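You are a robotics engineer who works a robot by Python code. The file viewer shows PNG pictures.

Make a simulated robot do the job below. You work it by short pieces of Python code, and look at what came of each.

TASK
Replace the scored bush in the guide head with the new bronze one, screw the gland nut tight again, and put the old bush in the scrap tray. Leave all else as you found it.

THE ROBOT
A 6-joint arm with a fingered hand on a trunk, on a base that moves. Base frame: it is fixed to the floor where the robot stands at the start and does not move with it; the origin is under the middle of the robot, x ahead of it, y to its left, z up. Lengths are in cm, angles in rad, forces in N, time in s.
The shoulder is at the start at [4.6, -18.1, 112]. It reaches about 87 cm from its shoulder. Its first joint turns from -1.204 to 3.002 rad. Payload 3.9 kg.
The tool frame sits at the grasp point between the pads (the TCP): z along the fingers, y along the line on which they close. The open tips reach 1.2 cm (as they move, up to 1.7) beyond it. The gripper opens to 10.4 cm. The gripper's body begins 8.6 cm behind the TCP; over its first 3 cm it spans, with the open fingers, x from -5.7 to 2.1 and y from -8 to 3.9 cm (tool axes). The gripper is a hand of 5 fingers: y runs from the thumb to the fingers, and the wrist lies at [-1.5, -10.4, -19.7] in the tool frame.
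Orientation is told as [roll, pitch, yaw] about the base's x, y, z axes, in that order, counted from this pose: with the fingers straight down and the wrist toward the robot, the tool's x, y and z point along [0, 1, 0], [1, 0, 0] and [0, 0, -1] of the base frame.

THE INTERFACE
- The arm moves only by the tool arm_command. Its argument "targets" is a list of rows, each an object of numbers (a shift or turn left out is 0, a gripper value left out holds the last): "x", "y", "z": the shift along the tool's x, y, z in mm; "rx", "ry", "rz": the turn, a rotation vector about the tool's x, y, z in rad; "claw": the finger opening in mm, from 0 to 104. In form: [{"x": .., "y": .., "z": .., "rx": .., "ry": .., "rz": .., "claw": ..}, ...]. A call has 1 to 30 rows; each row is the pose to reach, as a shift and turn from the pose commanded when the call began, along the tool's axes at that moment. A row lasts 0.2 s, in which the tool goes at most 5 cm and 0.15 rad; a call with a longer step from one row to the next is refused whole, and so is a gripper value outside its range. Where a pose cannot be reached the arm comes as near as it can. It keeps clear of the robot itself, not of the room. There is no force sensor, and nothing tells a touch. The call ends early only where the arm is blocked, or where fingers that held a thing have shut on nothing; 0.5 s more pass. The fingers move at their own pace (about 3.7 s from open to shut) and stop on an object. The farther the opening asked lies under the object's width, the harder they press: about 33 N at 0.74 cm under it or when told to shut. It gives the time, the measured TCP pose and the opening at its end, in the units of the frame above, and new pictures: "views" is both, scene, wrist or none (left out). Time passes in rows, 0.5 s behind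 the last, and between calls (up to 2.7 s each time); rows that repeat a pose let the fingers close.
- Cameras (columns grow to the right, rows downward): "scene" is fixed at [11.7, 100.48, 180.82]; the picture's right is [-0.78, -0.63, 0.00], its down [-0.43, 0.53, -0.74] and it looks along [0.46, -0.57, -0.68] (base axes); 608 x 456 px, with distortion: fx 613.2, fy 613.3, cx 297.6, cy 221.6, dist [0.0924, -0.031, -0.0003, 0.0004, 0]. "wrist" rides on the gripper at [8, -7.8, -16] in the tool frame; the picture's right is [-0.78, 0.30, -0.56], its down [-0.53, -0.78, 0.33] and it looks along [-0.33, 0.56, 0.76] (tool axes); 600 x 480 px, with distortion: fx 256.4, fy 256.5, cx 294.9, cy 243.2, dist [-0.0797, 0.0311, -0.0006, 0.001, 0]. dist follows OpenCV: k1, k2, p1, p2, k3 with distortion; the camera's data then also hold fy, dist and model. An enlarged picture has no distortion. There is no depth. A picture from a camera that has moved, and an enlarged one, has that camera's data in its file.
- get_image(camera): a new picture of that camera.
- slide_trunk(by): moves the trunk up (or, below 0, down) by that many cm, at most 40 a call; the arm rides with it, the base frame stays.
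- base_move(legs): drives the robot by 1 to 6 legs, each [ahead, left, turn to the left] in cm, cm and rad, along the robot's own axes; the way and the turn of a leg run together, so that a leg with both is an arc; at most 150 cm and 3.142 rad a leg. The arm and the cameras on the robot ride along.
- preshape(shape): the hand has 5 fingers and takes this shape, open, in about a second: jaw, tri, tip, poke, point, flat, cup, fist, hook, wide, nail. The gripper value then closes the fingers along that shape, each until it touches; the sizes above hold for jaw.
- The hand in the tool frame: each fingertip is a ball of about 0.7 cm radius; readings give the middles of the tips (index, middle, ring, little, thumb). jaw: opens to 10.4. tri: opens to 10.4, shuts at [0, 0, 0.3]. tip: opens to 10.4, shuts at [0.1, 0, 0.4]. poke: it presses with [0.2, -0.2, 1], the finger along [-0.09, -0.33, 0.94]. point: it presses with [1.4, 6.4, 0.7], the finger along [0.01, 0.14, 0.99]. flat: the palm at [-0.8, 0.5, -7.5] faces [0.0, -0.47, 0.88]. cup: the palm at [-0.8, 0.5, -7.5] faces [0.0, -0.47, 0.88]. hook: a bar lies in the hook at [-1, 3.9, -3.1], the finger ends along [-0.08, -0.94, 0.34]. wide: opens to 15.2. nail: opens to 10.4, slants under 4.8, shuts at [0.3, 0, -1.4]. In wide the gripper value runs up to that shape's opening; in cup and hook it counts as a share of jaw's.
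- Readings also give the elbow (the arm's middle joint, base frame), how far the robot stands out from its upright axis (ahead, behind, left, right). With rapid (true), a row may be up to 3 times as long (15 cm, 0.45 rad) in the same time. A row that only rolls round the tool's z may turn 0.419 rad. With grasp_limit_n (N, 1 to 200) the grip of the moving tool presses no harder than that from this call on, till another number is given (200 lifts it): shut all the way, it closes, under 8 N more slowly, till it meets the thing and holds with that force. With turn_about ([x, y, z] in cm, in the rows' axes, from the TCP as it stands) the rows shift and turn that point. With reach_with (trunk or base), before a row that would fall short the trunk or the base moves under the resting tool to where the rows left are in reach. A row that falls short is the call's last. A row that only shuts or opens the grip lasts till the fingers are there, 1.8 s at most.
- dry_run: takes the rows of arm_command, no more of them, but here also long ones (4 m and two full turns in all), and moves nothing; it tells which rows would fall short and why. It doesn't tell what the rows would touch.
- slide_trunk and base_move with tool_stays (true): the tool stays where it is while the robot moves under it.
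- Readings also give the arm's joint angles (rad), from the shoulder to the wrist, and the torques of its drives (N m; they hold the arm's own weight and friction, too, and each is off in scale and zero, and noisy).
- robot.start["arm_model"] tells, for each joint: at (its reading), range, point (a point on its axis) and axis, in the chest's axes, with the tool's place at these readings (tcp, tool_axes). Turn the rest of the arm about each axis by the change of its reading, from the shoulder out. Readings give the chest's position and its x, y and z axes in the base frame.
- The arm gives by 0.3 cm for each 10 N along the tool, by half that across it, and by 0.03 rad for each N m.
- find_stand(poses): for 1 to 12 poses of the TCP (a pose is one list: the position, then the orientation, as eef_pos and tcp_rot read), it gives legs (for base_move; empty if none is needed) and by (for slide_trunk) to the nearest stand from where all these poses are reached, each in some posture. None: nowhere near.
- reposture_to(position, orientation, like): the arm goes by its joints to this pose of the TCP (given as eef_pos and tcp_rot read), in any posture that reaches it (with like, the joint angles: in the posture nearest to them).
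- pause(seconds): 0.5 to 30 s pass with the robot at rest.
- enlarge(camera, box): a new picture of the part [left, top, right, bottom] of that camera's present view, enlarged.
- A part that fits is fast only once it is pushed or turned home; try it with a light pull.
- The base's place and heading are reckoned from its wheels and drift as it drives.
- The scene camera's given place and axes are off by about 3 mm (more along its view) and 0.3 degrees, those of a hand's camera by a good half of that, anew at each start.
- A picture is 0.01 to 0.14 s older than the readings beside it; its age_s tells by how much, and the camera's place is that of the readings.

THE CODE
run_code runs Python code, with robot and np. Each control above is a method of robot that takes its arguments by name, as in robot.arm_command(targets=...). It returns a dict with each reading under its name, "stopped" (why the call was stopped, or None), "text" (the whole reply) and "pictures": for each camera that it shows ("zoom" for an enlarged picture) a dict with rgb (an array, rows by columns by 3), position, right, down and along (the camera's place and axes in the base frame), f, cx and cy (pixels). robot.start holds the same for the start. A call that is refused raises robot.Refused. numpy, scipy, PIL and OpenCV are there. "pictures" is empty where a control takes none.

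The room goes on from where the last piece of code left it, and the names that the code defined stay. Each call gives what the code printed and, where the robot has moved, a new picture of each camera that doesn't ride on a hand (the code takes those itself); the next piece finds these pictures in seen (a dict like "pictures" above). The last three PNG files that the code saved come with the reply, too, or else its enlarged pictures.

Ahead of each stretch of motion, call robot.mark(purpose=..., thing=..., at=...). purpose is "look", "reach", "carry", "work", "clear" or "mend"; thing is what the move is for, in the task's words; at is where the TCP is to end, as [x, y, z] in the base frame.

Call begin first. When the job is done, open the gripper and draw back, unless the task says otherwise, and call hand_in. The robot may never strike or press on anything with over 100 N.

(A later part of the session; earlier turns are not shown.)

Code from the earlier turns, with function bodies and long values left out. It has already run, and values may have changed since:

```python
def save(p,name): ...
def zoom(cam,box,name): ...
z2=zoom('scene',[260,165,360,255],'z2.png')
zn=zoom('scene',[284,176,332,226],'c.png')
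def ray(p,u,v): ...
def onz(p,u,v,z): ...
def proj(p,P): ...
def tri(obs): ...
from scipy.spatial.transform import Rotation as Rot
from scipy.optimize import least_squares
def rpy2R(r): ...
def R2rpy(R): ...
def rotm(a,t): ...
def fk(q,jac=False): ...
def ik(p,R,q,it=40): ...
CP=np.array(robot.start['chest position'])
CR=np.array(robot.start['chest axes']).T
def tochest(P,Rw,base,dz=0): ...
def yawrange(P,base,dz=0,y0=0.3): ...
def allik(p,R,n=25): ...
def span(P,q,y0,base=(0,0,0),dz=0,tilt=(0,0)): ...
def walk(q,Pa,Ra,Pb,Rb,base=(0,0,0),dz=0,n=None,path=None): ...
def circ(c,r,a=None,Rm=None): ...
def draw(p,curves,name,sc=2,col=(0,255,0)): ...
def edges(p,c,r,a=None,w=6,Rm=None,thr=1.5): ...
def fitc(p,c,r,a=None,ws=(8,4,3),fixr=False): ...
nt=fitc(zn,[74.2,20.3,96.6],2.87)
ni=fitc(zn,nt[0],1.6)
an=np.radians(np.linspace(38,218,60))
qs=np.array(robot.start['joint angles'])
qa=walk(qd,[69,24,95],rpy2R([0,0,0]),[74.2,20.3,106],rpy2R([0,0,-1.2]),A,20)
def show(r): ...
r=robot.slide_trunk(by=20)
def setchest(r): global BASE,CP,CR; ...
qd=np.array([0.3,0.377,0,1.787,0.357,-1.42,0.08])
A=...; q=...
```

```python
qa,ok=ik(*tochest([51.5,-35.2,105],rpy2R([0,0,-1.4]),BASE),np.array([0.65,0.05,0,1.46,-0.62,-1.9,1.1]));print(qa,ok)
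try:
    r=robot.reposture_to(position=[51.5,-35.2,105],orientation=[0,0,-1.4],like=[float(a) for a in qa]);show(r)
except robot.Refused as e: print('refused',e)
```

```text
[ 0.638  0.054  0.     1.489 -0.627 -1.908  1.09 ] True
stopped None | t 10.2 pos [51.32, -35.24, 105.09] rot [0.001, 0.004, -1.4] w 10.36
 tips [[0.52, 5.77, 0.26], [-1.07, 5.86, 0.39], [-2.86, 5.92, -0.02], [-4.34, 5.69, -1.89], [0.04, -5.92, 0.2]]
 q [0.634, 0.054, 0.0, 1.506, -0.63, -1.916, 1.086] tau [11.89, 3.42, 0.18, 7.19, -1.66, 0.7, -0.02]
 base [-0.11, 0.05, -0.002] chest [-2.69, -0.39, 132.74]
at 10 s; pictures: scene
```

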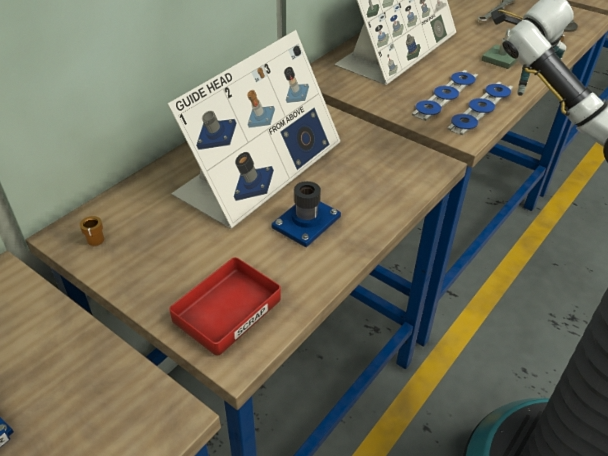

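```python
r=robot.base_move(legs=[[22.5,55.5,0]]);show(r);setchest(r)
W1=robot.get_image(camera='wrist')['pictures']['wrist'];save(W1,'w.png');print(proj(W1,[74.2,20.3,96.6]))
```

```text
stopped None | t 13.4 pos [73.71, 20.33, 105.05] rot [0.0, -0.001, -1.401] w 10.36
 tips [[0.52, 5.77, 0.26], [-1.07, 5.86, 0.39], [-2.86, 5.92, -0.02], [-4.34, 5.69, -1.89], [0.04, -5.92, 0.2]]
 q [0.63, 0.058, 0.0, 1.511, -0.625, -1.918, 1.086] tau [11.97, 3.64, 0.19, 7.6, -1.9, 0.55, -0.09]
 base [21.85, 55.03, -0.003] chest [19.48, 55.3, 132.82]
[[239.434 304.275]]
at 13 s; pictures: scene, w.png
```

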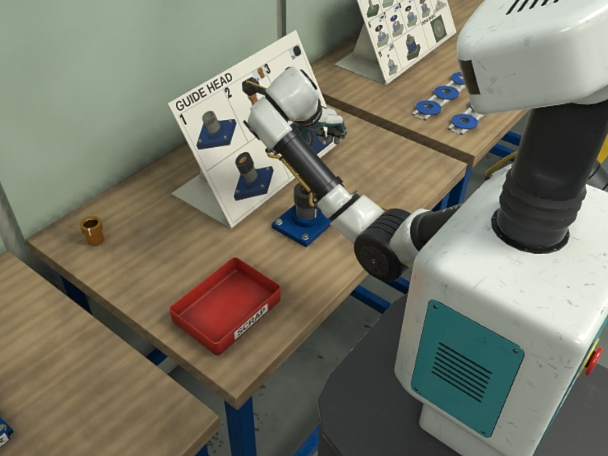

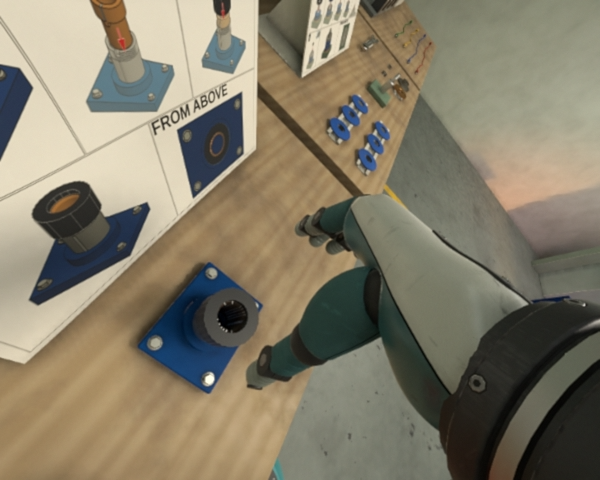

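```python
print(r['stands out'],r['elbow'])
w1=zoom('wrist',[125,255,285,400],'a.png')
s1=zoom('scene',[290,256,560,456],'b.png')
print(onz(W1,227,317,96.6))
```

```text
[55.2, 31.0, 28.5, 42.8] [45.12, 35.02, 107.81]
[74.516 22.051 96.6  ]
at 13 s; pictures: a.png, b.png
```

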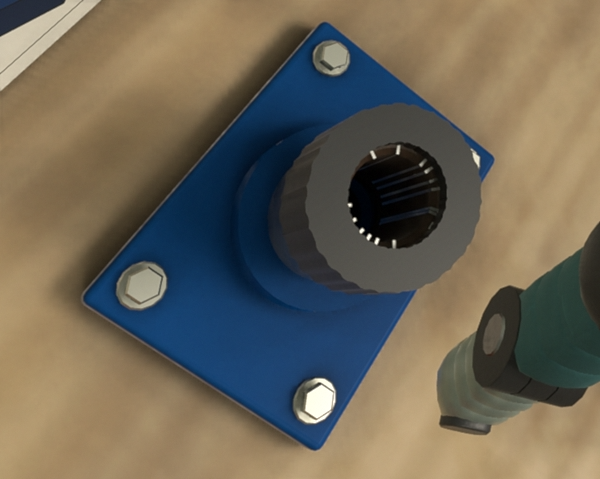

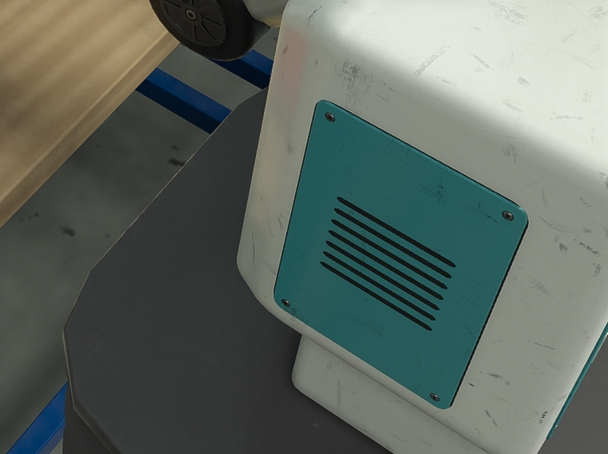

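```python
for z in (96.2,96.6,97.0,97.4):
    c=onz(w1,397,195,z)
    print(z,fitc(w1,c,1.63,ws=(5,3)),fitc(w1,c,2.88,ws=(5,3)))
for z in (88.6,89,89.4,89.8):
    P=np.array([onz(w1,u,v,z) for u,v in [(331,57),(143,285),(317,401)]]);print(z,np.linalg.norm(P[0]-P[1]),np.linalg.norm(P[1]-P[2]),(P[0]+P[2])/2,np.degrees(np.arctan2(*(P[1]-P[0])[1::-1])),np.degrees(np.arctan2(*(P[1]-P[2])[1::-1])))
P=np.array([onz(z2,u,v,89.2) for u,v in [(147,280),(279,354),(423,228)]]);print(np.linalg.norm(P[0]-P[1]),np.linalg.norm(P[1]-P[2]),(P[0]+P[2])/2)
```

```text
96.2 (array([73.973, 21.518, 96.2  ]), np.float64(1.6016674629142642), 0.009467698581105521, 106) (array([73.974, 21.518, 96.2  ]), np.float64(2.8485759623512807), 0.020992311056854618, 111)
96.6 (array([74.074, 21.642, 96.6  ]), np.float64(1.5760189262963267), 0.009791617643318484, 104) (array([74.077, 21.641, 96.6  ]), np.float64(2.8049209575470573), 0.019348506372167673, 111)
97.0 (array([74.175, 21.765, 97.   ]), np.float64(1.5508110560888801), 0.009150433300090688, 104) (array([74.189, 21.775, 97.   ]), np.float64(2.7610836407319166), 0.014454288476660748, 90)
97.4 (array([74.276, 21.889, 97.4  ]), np.float64(1.5249696506089208), 0.008572728167638877, 104) (array([74.432, 21.939, 97.4  ]), np.float64(2.8471312029226583), 0.017243552331704937, 58)
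88.6 10.200306038129446 7.328231039208814 [74.003 21.557 88.6  ] 90.372895864666 0.02968326480887235
89 10.074725169700644 7.238009665996035 [74.08  21.652 89.   ] 90.37289586466595 0.02968326480885982
89.4 9.949144301271843 7.147788292783244 [74.156 21.746 89.4  ] 90.37289586466598 0.029683264808903986
89.8 9.823563432843041 7.057566919570451 [74.233 21.84  89.8  ] 90.37289586466602 0.02968326480886276
7.388896779263962 10.370186477721203 [74.215 20.384 89.2  ]
at 13 s; pictures: none, as the robot has not moved
```

```python
CMD=[np.array(r['eef_pos'],float),rpy2R(r['tcp_rot'])];LAST=r;CLAW=104
G=np.array([-0.22,0,0])
def pose(c,z,yaw,g=None,tilt=(0,0)):
    R=rpy2R([0,0,yaw]);R=Rot.from_rotvec([tilt[0],tilt[1],0]).as_matrix()@R
    return np.array([c[0],c[1],z])-R@(G if g is None else np.array(g)),R
def seg(a,b,dl=3.0,da=0.13,n=None):
    rv=Rot.from_matrix(b[1]@a[1].T).as_rotvec()
    n=n or max(1,int(np.ceil(max(np.linalg.norm(b[0]-a[0])/dl,np.linalg.norm(rv)/da))))
    return [(a[0]+(b[0]-a[0])*k/n,Rot.from_rotvec(rv*k/n).as_matrix()@a[1]) for k in range(1,n+1)]
def rows(path,claw=None):
    out=[]
    for i,(P,R) in enumerate(path):
        d=CMD[1].T@(P-CMD[0])*10;rv=Rot.from_matrix(CMD[1].T@R).as_rotvec()
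        o=dict(zip(['x','y','z','rx','ry','rz'],[float(a) for a in np.r_[d,rv]]))
        c=claw[i] if isinstance(claw,(list,np.ndarray)) else claw
        if c is not None:o['claw']=float(c)
        out.append(o)
    return out
def dev(r):
    return (np.array(r['eef_pos'])-CMD[0]).round(2),Rot.from_matrix(rpy2R(r['tcp_rot'])@CMD[1].T).as_rotvec().round(3)
def run(path,claw=None,quiet=False,**kw):
    global CMD,LAST
    r=robot.arm_command(targets=rows(path,claw),**kw);CMD=[path[-1][0].copy(),path[-1][1].copy()];LAST=r
    if not quiet: show(r);print(' dev',*dev(r))
    if r['stopped']:print(r['text'])
    return r
def dry(path): print(robot.dry_run(targets=rows(path))['text'])
def wzoom(P,half,name,cam='wrist'):
    p=robot.get_image(camera=cam)['pictures'][cam];u,v=proj(p,P)[0];H,W=p['rgb'].shape[:2];hw=half*W/H
    u=np.clip(u,hw,W-hw);v=np.clip(v,half,H-half)
    return zoom(cam,[int(u-hw),int(v-half),int(u+hw),int(v+half)],name)
C=np.array([73.9,21.42])
r=robot.preshape(shape='tri');show(r)
r=run(seg(CMD,pose(C,99,-1.6),dl=2),claw=84)
w2=wzoom([*C,92],85,'a.png')
dry([pose(C,95.3,y) for y in np.arange(-1.6,1.81,0.2)])
```

```text
stopped None | t 14.3 pos [73.63, 19.81, 104.98] rot [0.002, 0.003, -1.4] w 10.22
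 tips [[0.92, 5.79, 0.31], [-0.87, 5.84, 0.35], [-2.49, -0.66, -5.15], [-3.75, -0.88, -5.58], [-0.06, -5.99, 0.26]]
 q [0.634, 0.054, 0.0, 1.506, -0.628, -1.916, 1.086] tau [11.67, 3.31, 0.36, 7.88, -1.8, 0.51, -0.09]
 base [22.28, 54.8, 0.003] chest [19.46, 54.72, 132.8]
stopped None | t 15.8 pos [74.05, 20.97, 99.04] rot [0.001, 0.0, -1.598] w 8.34
 tips [[0.86, 4.93, 0.39], [-0.96, 4.9, 0.39], [-2.5, -0.72, -5.45], [-3.55, -0.93, -6.15], [0.01, -4.99, 0.29]]
 q [0.613, 0.012, 0.0, 1.319, -0.672, -1.868, 1.368] tau [12.09, 3.36, 0.32, 8.6, -1.82, 0.2, -0.15]
 base [22.27, 54.8, 0.003] chest [19.47, 54.76, 132.8]
 dev [-0.07 -0.44  0.04] [-0.    -0.001  0.002]
would fall short: row 17, 18 (row 17: joint 5 at its end (1 is at the shoulder); short by 0.1 cm and 2.513 rad; another posture of the arm reaches the last pose; with reach_with the robot looks for a place from which the rows are in reach)
fingertips at the last pose, as now bent (base frame): [[71.7, 25.6, 94.9], [73.4, 26.0, 94.9], [76.3, 20.9, 100.8], [77.4, 21.0, 101.5], [74.8, 16.2, 94.9]]
at 16 s; pictures: scene, a.png
```

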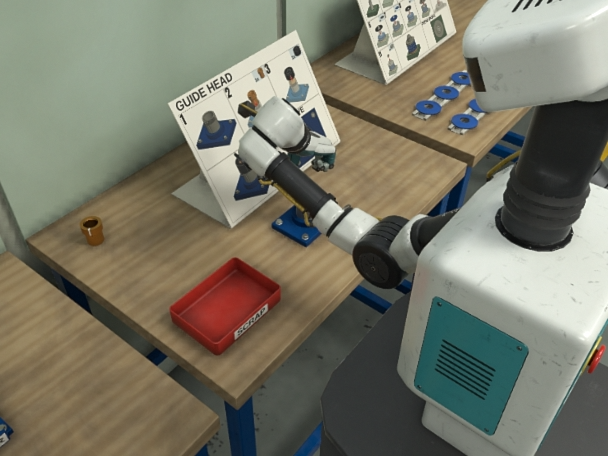

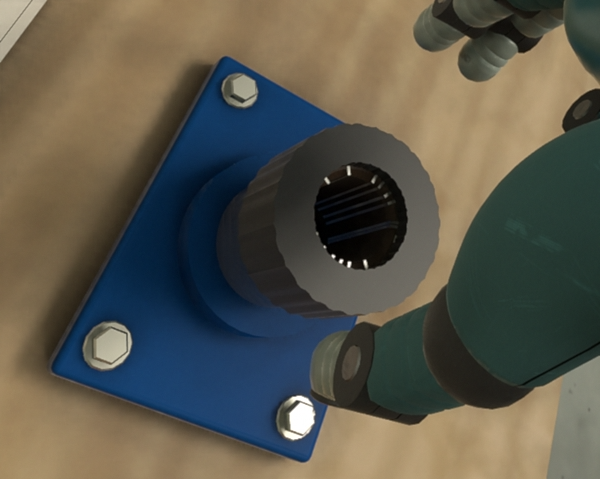

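```python
print(W1['position'],w1['position'],w2['position'])
Rw=rpy2R(r['tcp_rot']);print(Rw.T@(w2['position']-r['eef_pos']), rpy2R([0.002,0.003,-1.4]).T@(w1['position']-[73.63,19.81,104.98]))
for z in (95.4,95.8,96.2,96.6):
    a=fitc(w1,onz(w1,397,195,z),1.6,ws=(5,3));b=fitc(w2,onz(w2,361,216,z),1.6,ws=(5,3))
    a2=fitc(w1,a[0],a[1]*1.78,ws=(4,3));b2=fitc(w2,b[0],b[1]*1.78,ws=(4,3))
    print(z,a[0],b[0],round(a[1],3),round(b[1],3),round(a2[1],3),round(b2[1],3))
for z in (88.2,88.6,89,89.4):
  for p,L in ((w1,[(331,57),(143,285),(317,401)]),(w2,[(239,89),(108,346),(298,419)])):
    P=np.array([onz(p,u,v,z) for u,v in L]);print(z,np.linalg.norm(P[0]-P[1]).round(3),np.linalg.norm(P[1]-P[2]).round(3),(P[0]+P[2])/2)
```

```text
[ 80.23  29.2  121.09] [ 80.23  29.2  121.09] [ 82.25  28.42 115.14]
[  8.01   -7.67  -16.092] [  8.132  -8.18  -16.069]
95.4 [73.771 21.271 95.4  ] [73.655 21.194 95.4  ] 1.653 1.669 2.943 2.968
95.8 [73.871 21.393 95.8  ] [73.83 21.34 95.8 ] 1.626 1.635 2.898 2.908
96.2 [73.972 21.517 96.2  ] [74.004 21.486 96.2  ] 1.6 1.601 2.851 2.848
96.6 [74.073 21.641 96.6  ] [74.178 21.633 96.6  ] 1.576 1.568 2.806 2.787
88.2 10.326 7.418 [73.926 21.463 88.2  ]
88.2 10.403 7.46 [73.942 21.459 88.2  ]
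88.6 10.2 7.328 [74.003 21.557 88.6  ]
88.6 10.249 7.349 [74.065 21.562 88.6  ]
89 10.075 7.238 [74.08  21.652 89.   ]
89 10.094 7.238 [74.188 21.666 89.   ]
89.4 9.949 7.148 [74.156 21.746 89.4  ]
89.4 9.94 7.128 [74.312 21.769 89.4  ]
at 16 s; pictures: none, as the robot has not moved
```

```python
def rows(path,claw=None):
    out=[];prev=np.zeros(3)
    for i,(P,R) in enumerate(path):
        d=CMD[1].T@(P-CMD[0])*10;rv=Rot.from_matrix(CMD[1].T@R).as_rotvec();n=np.linalg.norm(rv)
        if n>1:
            alt=rv*(1-2*np.pi/n)
            if np.linalg.norm(alt-prev)<np.linalg.norm(rv-prev):rv=alt
        prev=rv
        o=dict(zip(['x','y','z','rx','ry','rz'],[round(float(a),5) for a in np.r_[d,rv]]))
        c=claw[i] if isinstance(claw,(list,np.ndarray)) else claw
        if c is not None:o['claw']=float(c)
        out.append(o)
    return out
CMD[0]=CMD[0]+[-0.07,-0.47,0];G=np.zeros(3);C=np.array([73.96,21.47])
p=seg(CMD,pose(C,97.6,-1.6),dl=2)+seg(pose(C,97.6,-1.6),pose(C,94.9,-1.6),dl=1.4)
r=run(p+[p[-1]]*2,claw=[84]*len(p)+[45,45])
w3=wzoom([*C,93],90,'a.png')
dry([pose(C,95,y) for y in np.arange(-1.6,1.81,0.2)])
for z in (96.0,96.2):print(fitc(w3,[*C,z],1.6,ws=(8,5,3)))
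```

```text
stopped None | t 19.1 pos [74.04, 21.56, 94.97] rot [0.0, -0.002, -1.598] w 4.75
 tips [[0.87, 3.31, 0.4], [-0.91, 3.59, 0.48], [-2.54, -0.42, -6.52], [-3.73, -0.64, -7.0], [-0.04, -3.17, 0.26]]
 q [0.567, -0.005, 0.0, 1.255, -0.674, -1.785, 1.442] tau [12.56, -1.93, 0.31, 8.78, -1.16, 0.51, -0.07]
 base [22.27, 54.79, 0.003] chest [19.46, 54.62, 132.92]
 dev [0.08 0.09 0.07] [-0.002  0.     0.002]
every row is in reach
fingertips at the last pose, as now bent (base frame): [[72.4, 24.6, 94.6], [74.1, 25.2, 94.6], [76.5, 21.8, 101.5], [77.7, 21.8, 102.0], [74.7, 18.6, 94.6]]
(array([73.919, 21.406, 96.   ]), np.float64(1.620133269345331), 0.009011217419591544, 113)
(array([74.028, 21.508, 96.2  ]), np.float64(1.598677344100673), 0.008618131487795111, 113)
at 19 s; pictures: scene, a.png
```

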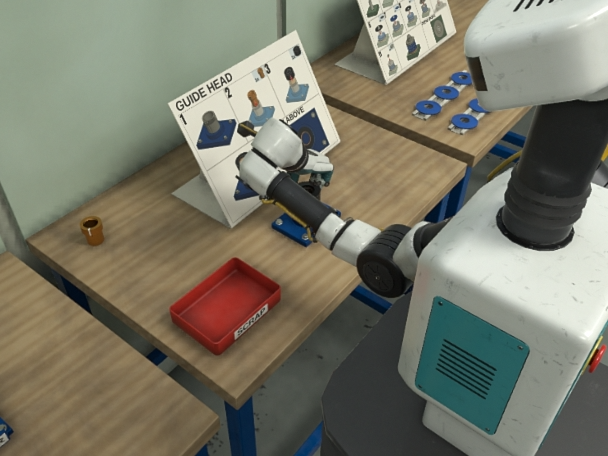

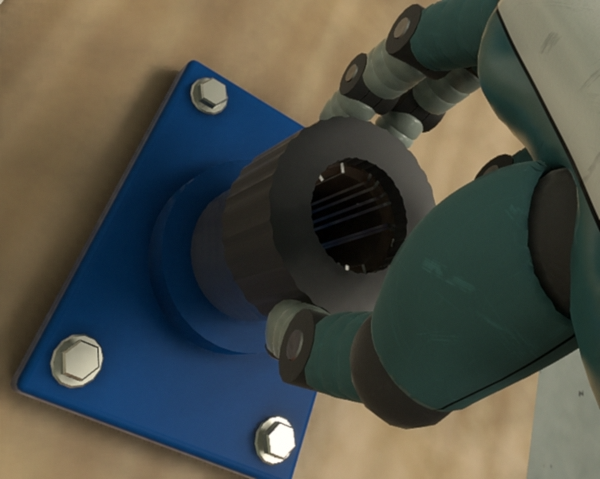

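```python
robot.mark(purpose='work',thing='gland nut',at=[73.96,21.47,95.05])
def turn(c,z0,z1,y0,y1,step=0.145,g=None):
    n=int(np.ceil(abs(y1-y0)/step));return [pose(c,z0+(z1-z0)*k/n,y0+(y1-y0)*k/n,g) for k in range(1,n+1)]
r=run(turn(C,94.9,94.92,-1.6,-1.0,0.1),claw=0)
w4=wzoom([*C,93],90,'a.png')
def flutes(p,c,z):
    a=np.linspace(0,2*np.pi,720,endpoint=False);E=edges(p,[*c,z],2.86,a,w=4);P=np.array([onz(p,u,v,z) for u,v in E])[:,:2]-c
    th=np.arctan2(P[:,1],P[:,0]);rr=np.hypot(*P.T);m=np.abs(rr-np.median(rr))<0.07;th=th[m];rr=rr[m]-rr[m].mean()
    F=[(abs(np.mean(rr*np.exp(-1j*n*th))),n,-np.angle(np.mean(rr*np.exp(-1j*n*th)))/n) for n in range(14,40)]
    return [np.round(x,3) for x in sorted(F)[::-1][:2]]
for p in (w2,w3,w4):
    f=fitc(p,[*C,96.1],1.61,ws=(8,5,3));print(f,flutes(p,f[0][:2],96.1))
```

```text
stopped None | t 20.9 pos [74.08, 21.71, 94.77] rot [-0.001, 0.0, -0.998] w 4.16
 tips [[0.9, 3.07, 0.31], [-0.91, 3.37, 0.39], [-2.54, -0.42, -6.52], [-3.73, -0.64, -7.0], [-0.6, -3.13, 0.27]]
 q [0.405, 0.047, 0.0, 1.541, -0.485, -1.557, 0.901] tau [9.85, 3.4, 0.41, 8.74, -1.27, 0.85, -0.12]
 base [22.28, 54.8, 0.004] chest [19.25, 54.74, 132.87]
 dev [ 0.12  0.24 -0.15] [-0.001  0.001  0.002]
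(array([73.96, 21.45, 96.1 ]), np.float64(1.6098399320606145), 0.009263711770795657, 113) [array([ 0.009, 30.   , -0.093]), array([ 0.003, 27.   ,  0.026])]
(array([73.974, 21.457, 96.1  ]), np.float64(1.6093867494158522), 0.009275219791237799, 113) [array([ 0.007, 30.   , -0.095]), array([ 0.006, 29.   , -0.072])]
(array([73.765, 21.622, 96.1  ]), np.float64(1.6071072545797702), 0.008815028156461402, 102) [array([ 0.009, 30.   , -0.03 ]), array([ 0.006, 29.   , -0.042])]
at 21 s; pictures: scene, a.png
```

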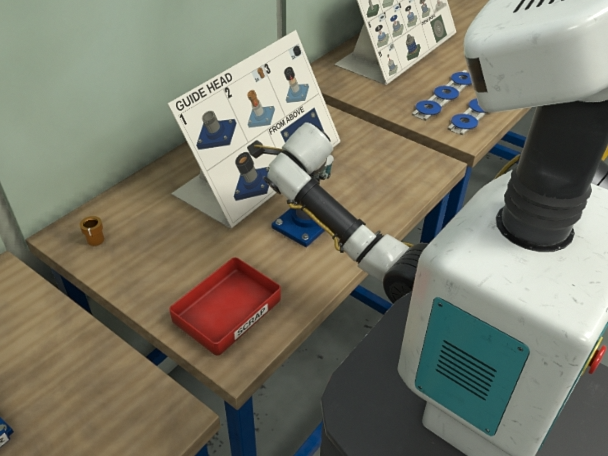

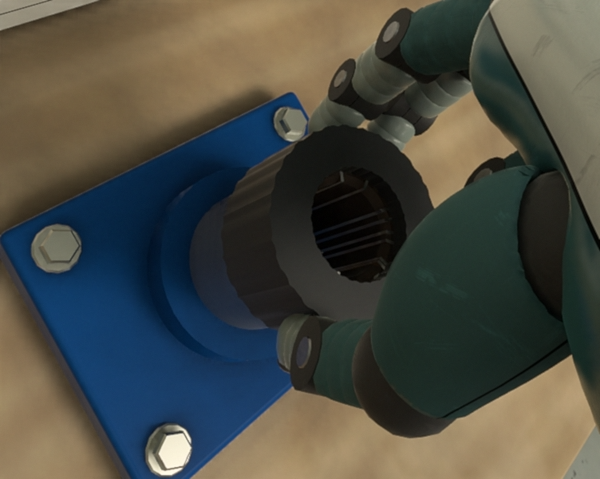

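```python
def tipc(r):
    T=np.array(r['fingertips'])[[0,1,4],:2]
    s=least_squares(lambda x:np.hypot(*(T-x[:2]).T)-x[2],[0,0,3]).x
    return s.round(2),(np.array(r['eef_pos'])+rpy2R(r['tcp_rot'])@[s[0],s[1],0])[:2].round(2)
print(tipc(r))
B1={1:[(331,57),(143,285),(317,401)],2:[(239,89),(108,346),(298,419)],3:[(210,94),(79,361),(278,441)],4:[(292,123),(58,248),(173,450)]}
WS={1:w1,2:w2,3:w3,4:w4}
for ks in ([1,2],[2,3],[3,4],[2,4],[1,4],[1,2,3,4]):
    print(ks,[tri([(WS[k],*B1[k][i]) for k in ks]) for i in range(3)])
r=robot.get_image(camera='scene')
```

```text
(array([-0.52,  0.13,  3.26]), array([73.72, 21.32]))
[1, 2] [(array([77.672, 16.213, 88.044]), [0.031, 0.031]), (array([77.584, 26.625, 87.951]), [0.017, 0.017]), (array([70.225, 26.652, 88.329]), [0.018, 0.018])]
[2, 3] [(array([77.793, 16.525, 88.787]), [0.02, 0.02]), (array([77.798, 26.722, 89.18 ]), [0.001, 0.001]), (array([70.263, 26.658, 88.385]), [0.019, 0.019])]
[3, 4] [(array([77.469, 15.66 , 87.256]), [0.006, 0.006]), (array([77.44, 26.53, 87.38]), [0.0, 0.0]), (array([69.855, 26.534, 87.633]), [0.033, 0.033])]
[2, 4] [(array([77.518, 15.844, 87.424]), [0.082, 0.082]), (array([77.467, 26.576, 87.428]), [0.044, 0.044]), (array([69.941, 26.597, 87.817]), [0.065, 0.065])]
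[1, 4] [(array([77.54 , 16.109, 87.819]), [0.106, 0.106]), (array([77.485, 26.527, 87.259]), [0.049, 0.049]), (array([70.002, 26.59 , 87.902]), [0.087, 0.087])]
[1, 2, 3, 4] [(array([77.568, 16.01 , 87.703]), [0.109, 0.063, 0.081, 0.123]), (array([77.485, 26.568, 87.464]), [0.058, 0.046, 0.04, 0.051]), (array([70.01 , 26.602, 87.891]), [0.075, 0.044, 0.014, 0.1])]
at 21 s; pictures: none, as the robot has not moved
```

```python
C=np.array([73.65,21.28])
r=run(turn(C,94.85,94.97,-1.0,1.7),claw=0);print(tipc(r))
w5=wzoom([*C,92],100,'a.png')
s5=zoom('scene',[284,176,332,226],'b.png')
for z in (95.2,95.6,96):print(fitc(w5,[*C,z],1.65,ws=(14,8,4,3)),fitc(w3,onz(w3,359,215,z),1.65,ws=(8,5,3)))
```

```text
stopped None | t 25.1 pos [73.61, 21.25, 94.98] rot [0.0, 0.003, 1.705] w 4.22
 tips [[0.9, 3.07, 0.31], [-0.84, 3.35, 0.43], [-2.54, -0.42, -6.52], [-3.73, -0.64, -7.0], [0.07, -3.19, 0.31]]
 q [0.813, 0.4, 0.0, 0.976, 0.937, -1.983, -1.71] tau [13.24, 3.08, 0.01, 8.83, 1.45, 0.51, -0.25]
 base [22.28, 54.79, 0.003] chest [19.43, 54.49, 132.76]
 dev [-0.04 -0.03  0.01] [-0.003 -0.     0.005]
(array([-0.48,  0.07,  3.3 ]), array([74.07, 21.38]))
(array([74.093, 21.517, 95.2  ]), np.float64(1.7165392902795202), 0.009992573268808536, 108) (array([73.479, 20.998, 95.2  ]), np.float64(1.7069030002280021), 0.00913855731777291, 113)
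(array([73.908, 21.287, 95.6  ]), np.float64(1.6731914353438546), 0.009575192475751226, 108) (array([73.698, 21.202, 95.6  ]), np.float64(1.6637427682200099), 0.008931095161467617, 113)
(array([73.724, 21.057, 96.   ]), np.float64(1.6299370904323338), 0.009423307031281025, 107) (array([73.918, 21.406, 96.   ]), np.float64(1.6201530713242744), 0.008979689793051082, 112)
at 25 s; pictures: scene, a.png, b.png
```

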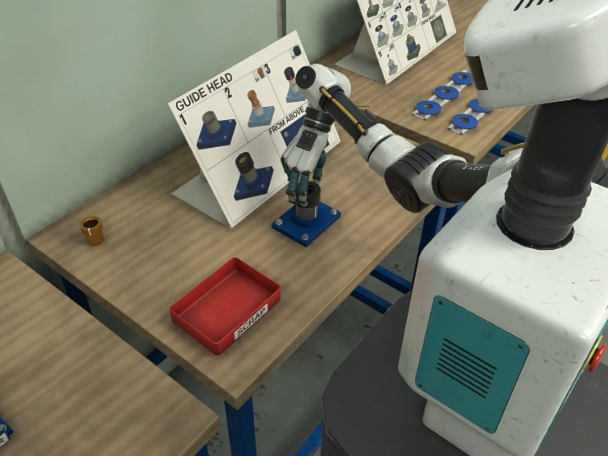

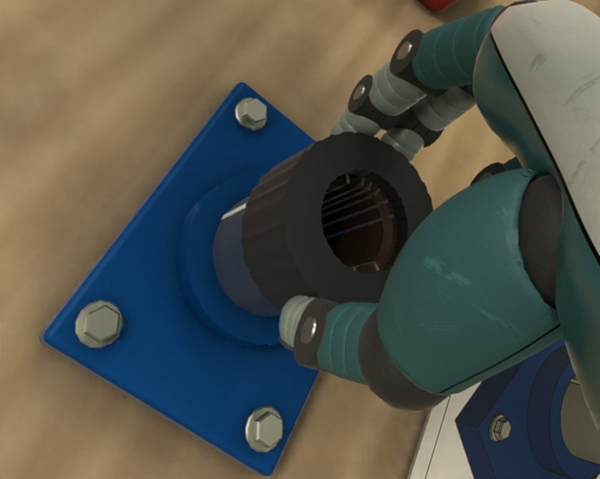

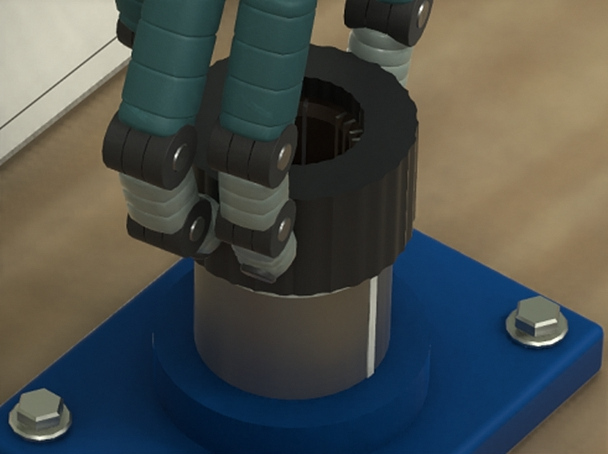

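```python
def nutrise(p,h0=0.1,arcs=None,name=None):
    c=nt[0];res=[]
    arcs=arcs or [(0,nt[1],np.radians(np.linspace(135,300,80))),(-3.0,nt[1],np.radians(np.linspace(135,212,40))),(0,ni[1],np.radians(np.linspace(140,290,60)))]
    cur=[]
    for dz,rr,a in arcs:
        hs=[]
        for pp,h in ((zn,0),(p,h0)):
            for w in (6,3):
                E=edges(pp,c+[0,0,dz+h],rr,a,w)
                if len(E)<5: break
                f=lambda x:np.array([np.linalg.norm(onz(pp,u,v,c[2]+dz+x[0])[:2]-c[:2])-rr for u,v in E])
                h=least_squares(f,[h],loss='cauchy',f_scale=0.02).x[0]
            hs.append(h)
        res.append(round(hs[1]-hs[0],3));cur.append(circ(c+[0,0,dz+hs[1]],rr,a))
    if name:draw(p,cur,name)
    return res
print(nutrise(s5))
print(tri([(w3,79,361),(w4,58,248)]),tri([(w3,210,94),(w5,264,429)]),tri([(w3,278,441),(w5,252,113)]),tri([(w4,292,123),(w5,264,429)]),tri([(w4,173,450),(w5,252,113)]))
for p,L in ((w1,B1[1]),(w2,B1[2]),(w3,B1[3]),(w4,B1[4]),(w5,[(252,113),(101,324),(264,429)])):
    P=np.array([onz(p,u,v,88.0) for u,v in L]);print(np.linalg.norm(P[0]-P[1]).round(3),np.linalg.norm(P[1]-P[2]).round(3),(P[0]+P[2])/2)
```

```text
[np.float64(0.104), np.float64(0.124), np.float64(0.108)]
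(array([77.44, 26.53, 87.38]), [0.0, 0.0]) (array([77.554, 15.864, 87.625]), [0.013, 0.013]) (array([69.991, 26.517, 87.711]), [0.084, 0.084]) (array([77.504, 15.878, 87.623]), [0.061, 0.061]) (array([69.956, 26.489, 87.729]), [0.101, 0.101])
10.389 7.464 [73.888 21.416 88.   ]
10.481 7.515 [73.88  21.407 88.   ]
10.51 7.492 [73.845 21.343 88.   ]
10.502 7.476 [73.688 21.394 88.   ]
10.444 7.345 [73.699 21.036 88.   ]
at 25 s; pictures: none, as the robot has not moved
```

```python
C=np.array([73.78,21.22]);YA,YB=-1.85,1.7
dry(turn(C,94.9,94.9,YB,YA,0.28))
def regrip(z,y0,y1,op=76,cl=44,**kw):
    p=[(CMD[0].copy(),CMD[1].copy())]+[pose(C,z,y0+np.sign(y1-y0)*0.12)]+turn(C,z,z,y0+np.sign(y1-y0)*0.12,y1-np.sign(y1-y0)*0.12,0.28)+[pose(C,z,y1)]
    return run(p+[p[-1]],claw=[op]*len(p)+[cl],**kw)
def stroke(z0,z1,y0,y1,cl=44,**kw):
    try: return run(turn(C,z0,z1,y0,y1,0.2),claw=cl,**kw)
    except robot.Refused as e:
        print('refused',e);return run(turn(C,z0,z1,y0,y1),claw=cl,**kw)
```

```text
every row is in reach
fingertips at the last pose, as now bent (base frame): [[73.8, 18.1, 94.4], [72.1, 18.4, 94.4], [71.5, 22.4, 101.4], [70.4, 22.9, 101.9], [74.8, 24.4, 94.6]]
at 25 s; pictures: scene
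```

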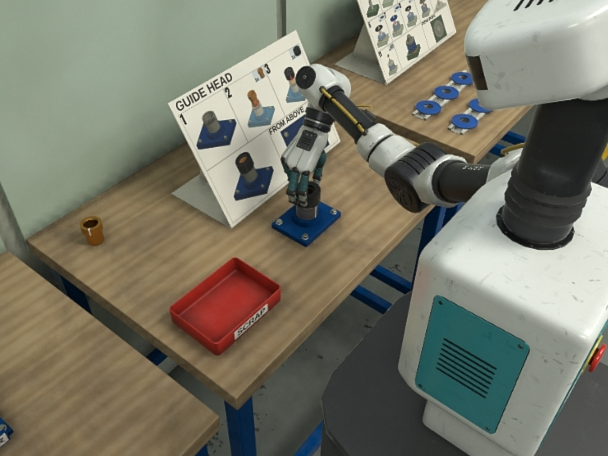

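```python
robot.mark(purpose='work',thing='gland nut',at=[73.78,21.22,95.25])
r=regrip(94.9,YB,YA)
w6=wzoom([*C,92],100,'c.png');print(fitc(w6,[*C,95.8],1.65,ws=(10,6,3)))
if not r['stopped']:
    r=stroke(94.9,95.25,YA,YB)
    w7=wzoom([*C,92],100,'a.png');print(fitc(w7,[*C,95.93],1.65,ws=(10,6,3)))
    s7=zoom('scene',[284,176,332,226],'b.png');print(nutrise(s7,0.25))
```

```text
stopped None | t 30.5 pos [73.82, 21.45, 94.76] rot [-0.004, 0.005, -1.847] w 4.36
 tips [[0.93, 3.14, 0.4], [-1.0, 3.14, 0.47], [-2.49, -0.73, -6.01], [-3.59, -0.65, -6.71], [0.04, -3.22, 0.29]]
 q [0.646, 0.002, 0.0, 1.121, -0.651, -1.892, 1.674] tau [12.61, 1.14, 0.16, 8.89, -1.76, -0.04, -0.08]
 base [22.28, 54.79, 0.003] chest [19.46, 54.69, 132.83]
 dev [ 0.04  0.23 -0.14] [0.006 0.002 0.003]
(array([73.879, 21.299, 95.8  ]), np.float64(1.6376802674882136), 0.009711567033925617, 112)
stopped None | t 34.5 pos [73.81, 21.28, 95.01] rot [0.0, -0.01, 1.702] w 4.75
 tips [[0.92, 3.13, 0.32], [-0.9, 3.03, 0.34], [-2.54, -0.38, -6.61], [-3.74, -0.53, -6.98], [0.11, -3.38, 0.31]]
 q [0.829, 0.4, 0.0, 0.944, 0.939, -1.977, -1.723] tau [16.28, 8.42, 0.14, 10.56, 0.21, 0.61, -0.26]
 base [22.27, 54.8, 0.003] chest [19.5, 54.64, 132.83]
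 dev [ 0.03  0.06 -0.24] [0.01  0.001 0.002]
(array([73.628, 21.118, 95.93 ]), np.float64(1.6422287761104997), 0.009755320489044594, 113)
[np.float64(0.234), np.float64(0.226), np.float64(0.22)]
at 35 s; pictures: scene, c.png, a.png, b.png
```

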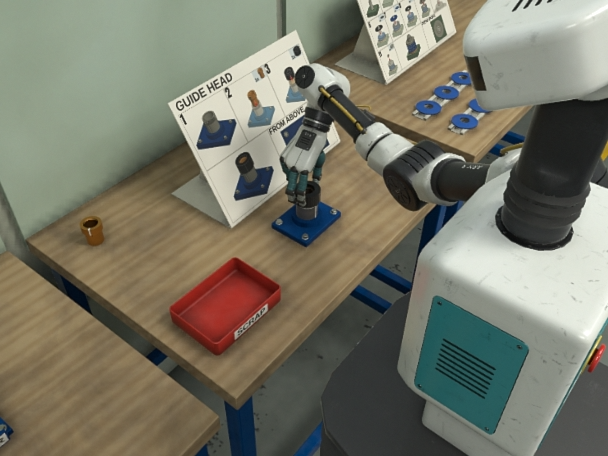

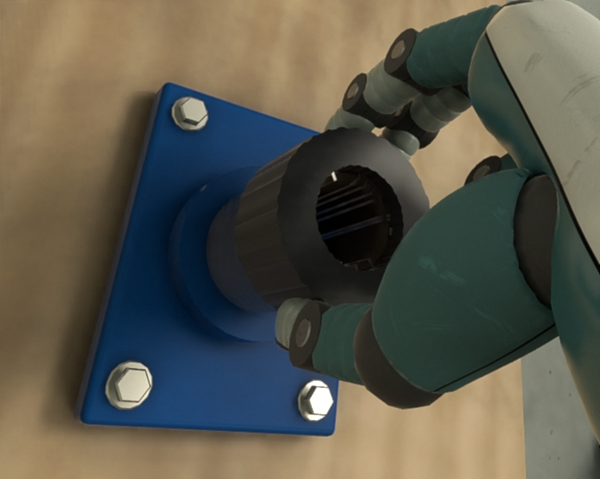

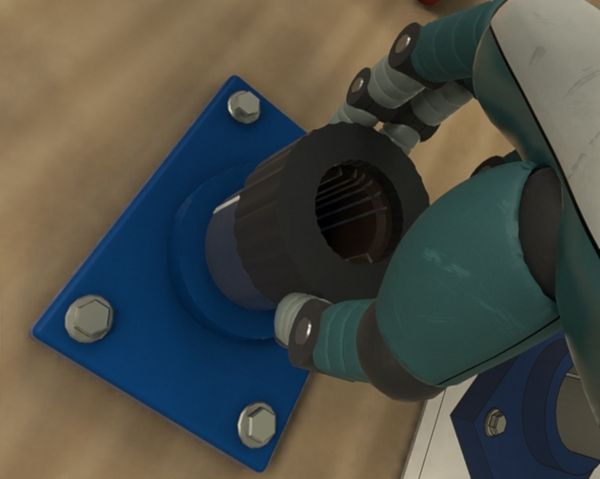

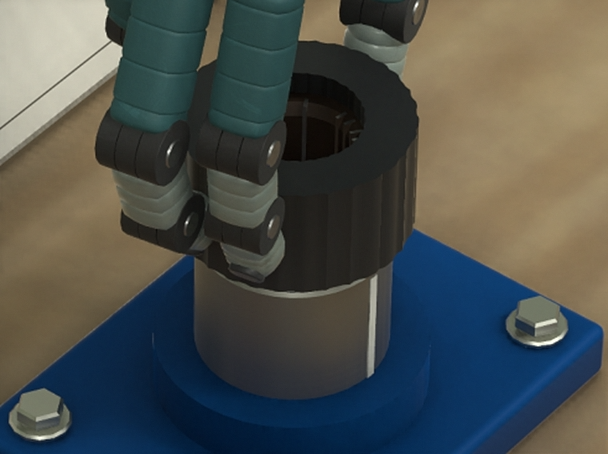

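```python
rise=0.227;NS=2
def cycle():
    global rise,NS
    z=94.8+rise
    robot.mark(purpose='work',thing='gland nut',at=[73.78,21.22,round(z+0.35,2)])
    r=regrip(z,YB,YA,quiet=True);print('grip',r['gripper_width'],*dev(r))
    if r['stopped']: return False
    r=stroke(z,z+0.35,YA,YB,quiet=True);NS+=1
    s=zoom('scene',[284,176,332,226],'b.png');h=nutrise(s,rise+0.15)
    print(NS,'end',r['gripper_width'],*dev(r),r['joint torques'],h)
    new=float(np.median(h));free=new-rise>0.2 or dev(r)[0][2]>-0.1;rise=new
    return not(free or r['stopped'])
for k in range(2):
    if not cycle():break
w8=wzoom([*C,92],100,'a.png')
```

```text
grip 4.41 [ 0.18  0.22 -0.22] [ 0.003 -0.003  0.004]
3 end 4.72 [ 0.    0.04 -0.25] [ 0.007 -0.006  0.004] [16.93, 7.28, -0.04, 11.41, 0.6, 1.09, -0.19] [np.float64(0.328), np.float64(0.341), np.float64(0.329)]
grip 4.35 [-0.07  0.11 -0.1 ] [ 0.001 -0.003  0.003]
4 end 4.75 [ 0.02  0.23 -0.13] [0.005 0.002 0.002] [15.23, 7.81, 0.32, 10.43, 0.63, -0.04, -0.07] [np.float64(0.447), np.float64(0.437), np.float64(0.441)]
at 54 s; pictures: scene, b.png, a.png
```

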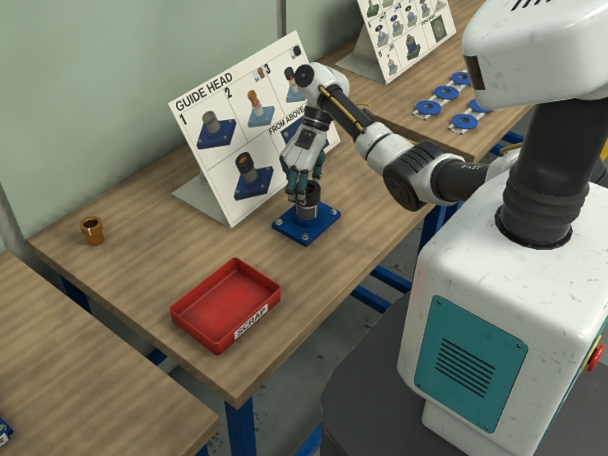

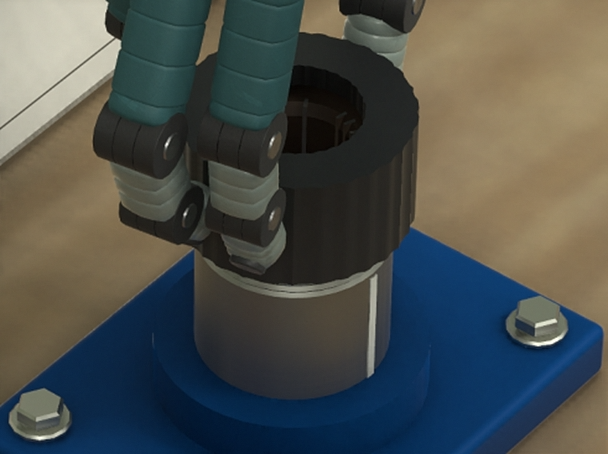

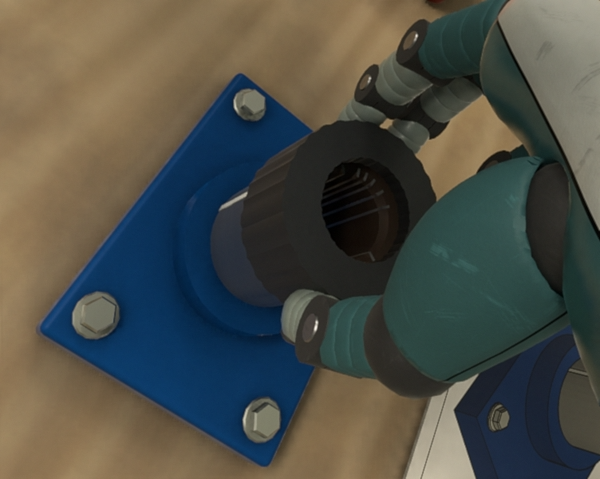

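```python
for k in range(2):
    if not cycle():break
w8=wzoom([*C,92],100,'a.png')
```

```text
grip 4.36 [-0.05  0.26 -0.  ] [ 0.    -0.002  0.001]
5 end 4.74 [ 0.01  0.25 -0.24] [0.    0.    0.002] [15.5, 8.31, 0.01, 10.86, 0.25, 0.07, -0.06] [np.float64(0.554), np.float64(0.547), np.float64(0.551)]
grip 4.49 [ 0.03  0.13 -0.01] [ 0.001 -0.001 -0.   ]
6 end 4.76 [ 0.06  0.23 -0.15] [ 0.01  -0.006  0.006] [14.48, 7.42, 0.44, 8.92, 0.29, 0.25, -0.11] [np.float64(0.731), np.float64(0.799), np.float64(0.796)]
at 73 s; pictures: scene, b.png, a.png
```

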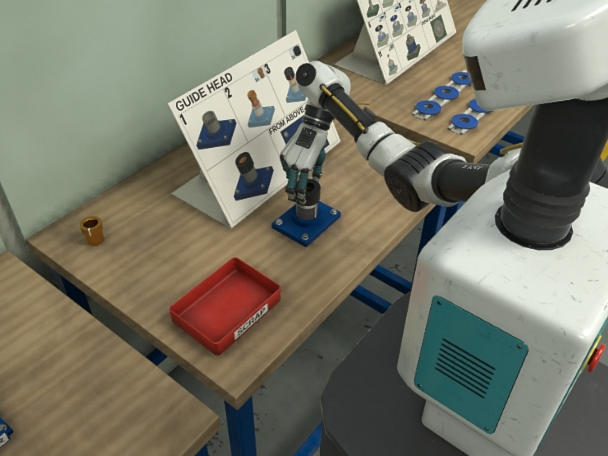

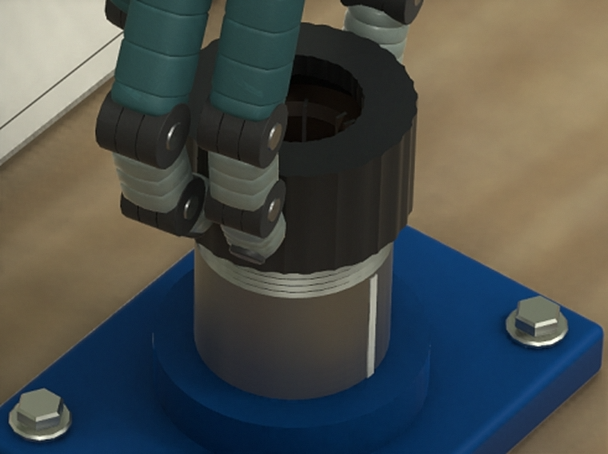

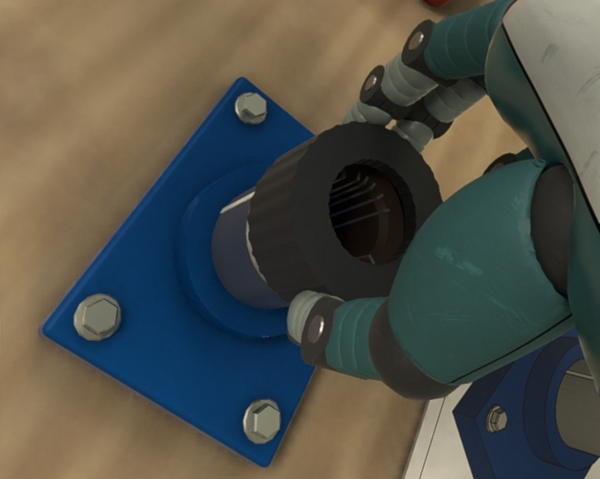

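```python
NP=np.array([67.5,33.0])
robot.mark(purpose='carry',thing='gland nut',at=[70,7,88.2])
z=CMD[0][2]
p=[pose(C,z+0.35,1.69),pose(C,z+0.8,1.66),pose(C,z+1.4,1.62)]
dry(p+[pose(C,z+2.4,1.55),pose(C,z+4,1.45)])
r=run(p,claw=44)
s=zoom('scene',[284,170,332,220],'b.png')
```

```text
every row is in reach
fingertips at the last pose, as now bent (base frame): [[73.3, 24.5, 99.3], [75.1, 24.4, 99.3], [76.2, 20.6, 106.2], [77.4, 20.3, 106.7], [73.3, 18.0, 99.3]]
stopped None | t 74.8 pos [73.81, 21.35, 96.89] rot [0.002, -0.007, 1.624] w 4.76
 tips [[0.9, 3.16, 0.45], [-0.92, 3.15, 0.47], [-2.49, -0.44, -6.5], [-3.76, -0.57, -7.03], [0.05, -3.43, 0.33]]
 q [0.789, 0.431, 0.0, 1.075, 1.007, -1.986, -1.576] tau [13.64, 9.38, 0.35, 8.49, 0.17, -0.01, -0.05]
 base [22.27, 54.8, 0.003] chest [19.44, 54.64, 132.74]
 dev [ 0.03  0.13 -0.21] [0.007 0.002 0.004]
at 75 s; pictures: scene, b.png
```

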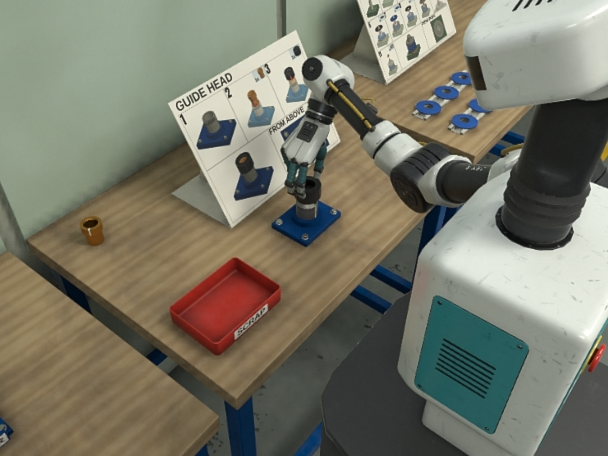

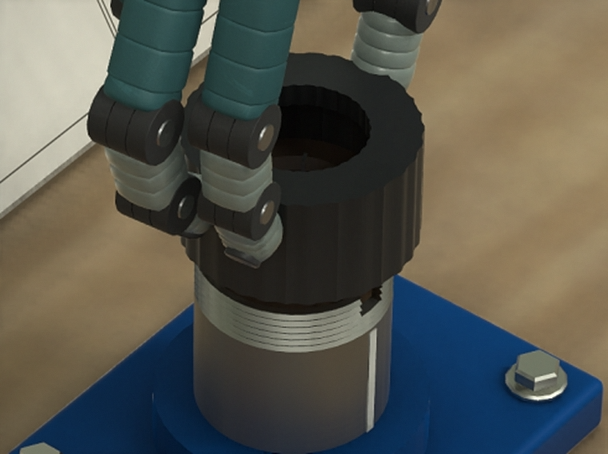

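```python
NP=np.array([70.0,5.5])
robot.mark(purpose='carry',thing='gland nut',at=[70,5.5,88.1])
def chain(ps,dl=2.5,da=0.13):
    out=[];a=CMD
    for b in ps:
        k=b[2] if len(b)>2 else dl
        out+=seg(a,b[:2],k,da);a=b[:2]
    return out
p=chain([pose(C,98.6,1.52)+(0.8,),pose(C+[-0.2,-0.8],99.8,1.42),pose(C+[-1.8,-7.5],99.6,1.1),pose(NP+[0.6,2.5],96.5,0.8),pose(NP,92,0.6),pose(NP,89.2,0.6)+(1.5,),pose(NP,88.1,0.6)+(0.4,)])
print(len(p));dry(p)
r=run(p,claw=44)
w9=wzoom([*NP,88],80,'a.png');s9=wzoom([70.4,4.6,89],25,'b.png','scene');s10=zoom('scene',[284,176,332,226],'c.png')
```

```text
17
every row is in reach
fingertips at the last pose, as now bent (base frame): [[72.2, 8.2, 87.6], [73.2, 6.7, 87.6], [71.2, 3.3, 94.5], [71.7, 2.2, 95.0], [67.3, 3.7, 87.7]]
stopped None | t 78.6 pos [70.1, 5.61, 88.71] rot [-0.002, -0.007, 0.607] w 4.83
 tips [[0.9, 3.16, 0.45], [-0.92, 3.15, 0.47], [-2.49, -0.44, -6.5], [-3.76, -0.57, -7.03], [0.12, -3.3, 0.29]]
 q [0.377, 0.763, 0.0, 1.166, 1.218, -1.234, -0.955] tau [5.65, 17.17, 0.17, 1.99, -1.54, -0.35, -0.28]
 base [22.28, 54.8, 0.003] chest [19.38, 54.72, 132.78]
 dev [0.1  0.11 0.61] [ 0.002 -0.007  0.007]
at 79 s; pictures: scene, a.png, b.png, c.png
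```

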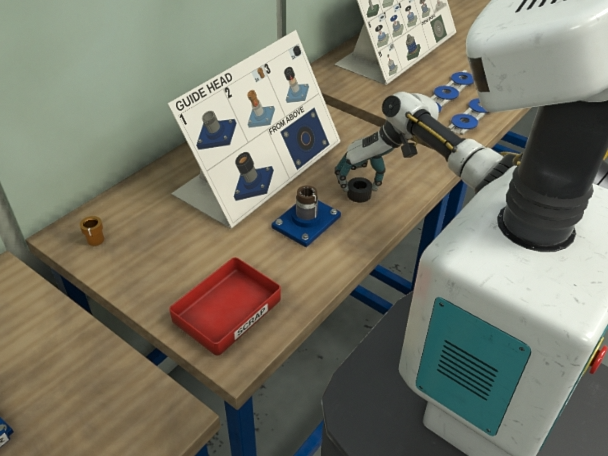

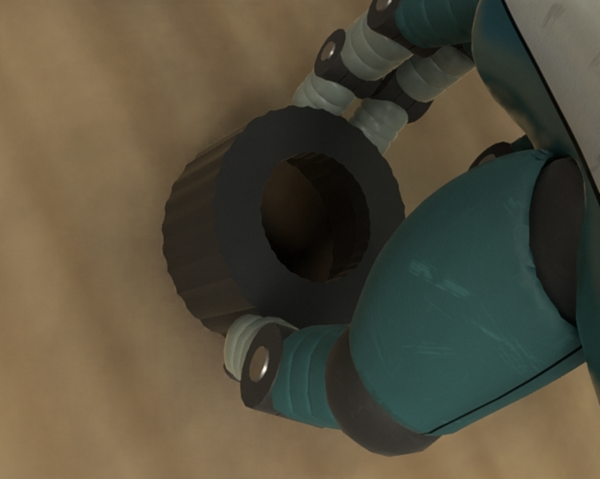

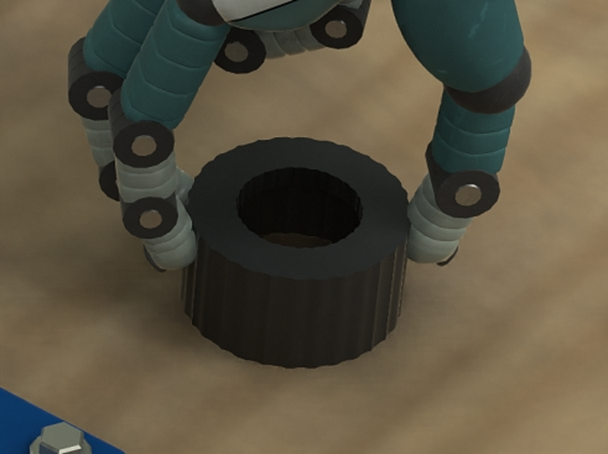

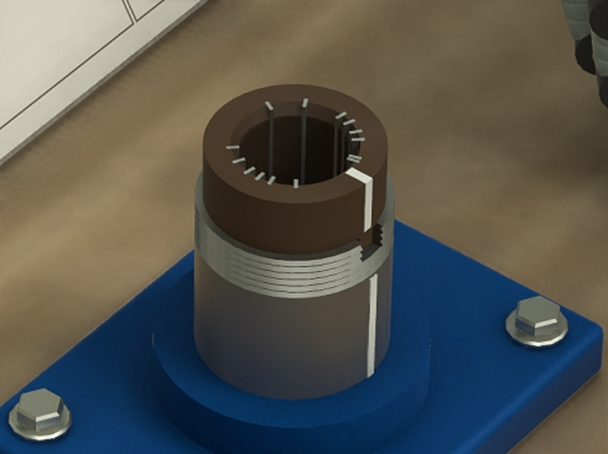

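```python
def fit3(p,c,r,a=None,ws=(8,4,3)):
    # circle of known radius, level: gives x,y,z
    c,rr,e,n=fitc(p,c,r,a,ws);o=np.array(p['position']);return o+(c-o)*r/rr,round(e,3),n
for p,uv,z in ((w3,(359,215),95.7),(w5,(366,220),95.8),(w6,(359,215),95.8),(w7,(361,215),95.9),(w8,(372,212),96.5),(w9,(317,216),89.7)):
    c=fit3(p,onz(p,*uv,z),1.65);print(c,p['position'],c[0]-p['position'])
print(fitc(s9,onz(s9,300,207,90),1.63),fitc(s9,onz(s9,300,207,90),2.88))
ob=fitc(s10,[74.2,20.3,96.0],2.2);print('old bush',ob,fitc(s10,ob[0],1.55))
m=onz(s10,369,180,96)-ob[0];print(np.degrees(np.arctan2(m[1],m[0])))
c=ob[0];draw(s10,[circ(c,2.2),circ(c-[0,0,1.5],2.2,an),circ(c-[0,0,1.5],2.4,an),circ(c-[0,0,2.7],2.4,an),circ(c-[0,0,6.05],2.4,an)],'a.png')
draw(z2,[np.array([[74.2+sx*4.85,20.3+t,zz] for t in np.linspace(-6.35,6.35,30)]+[[74.2+t,20.3+sx*6.35,zz] for t in np.linspace(-4.85,4.85,30)]) for sx in(-1,1) for zz in(87,88.4)]+[circ([74.2+sx*3.7,20.3+sy*5.19,89.15],0.3) for sx in(-1,1) for sy in(-1,1)],'b.png')
```

```text
(array([73.768, 21.266, 95.726]), 0.009, 112) [ 82.15  29.05 110.99] [ -8.382  -7.784 -15.264]
(array([73.81 , 21.164, 95.813]), 0.01, 108) [ 66.76  12.38 111.07] [  7.05    8.784 -15.257]
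(array([73.803, 21.258, 95.684]), 0.01, 112) [ 83.67  26.53 110.77] [ -9.867  -5.272 -15.086]
(array([73.66 , 21.158, 95.86 ]), 0.01, 113) [ 66.91  12.36 110.85] [  6.75    8.798 -14.99 ]
(array([73.779, 21.211, 96.549]), 0.009, 115) [ 66.88  12.45 111.5 ] [  6.899   8.761 -14.951]
(array([70.025,  5.848, 88.998]), 0.008, 116) [ 59.07   7.86 104.63] [ 10.955  -2.012 -15.632]
(array([70.599,  4.902, 90.   ]), np.float64(1.6269159252143177), 0.009034962863404106, 119) (array([70.599,  4.903, 90.   ]), np.float64(2.8718419642925936), 0.019986028254918686, 111)
old bush (array([74.211, 20.316, 96.   ]), np.float64(2.201482475073465), 0.0075561927800040785, 115) (array([74.211, 20.312, 96.   ]), np.float64(1.5466480481497418), 0.004644412873709536, 98)
-179.34808610729598
at 79 s; pictures: a.png, b.png
```

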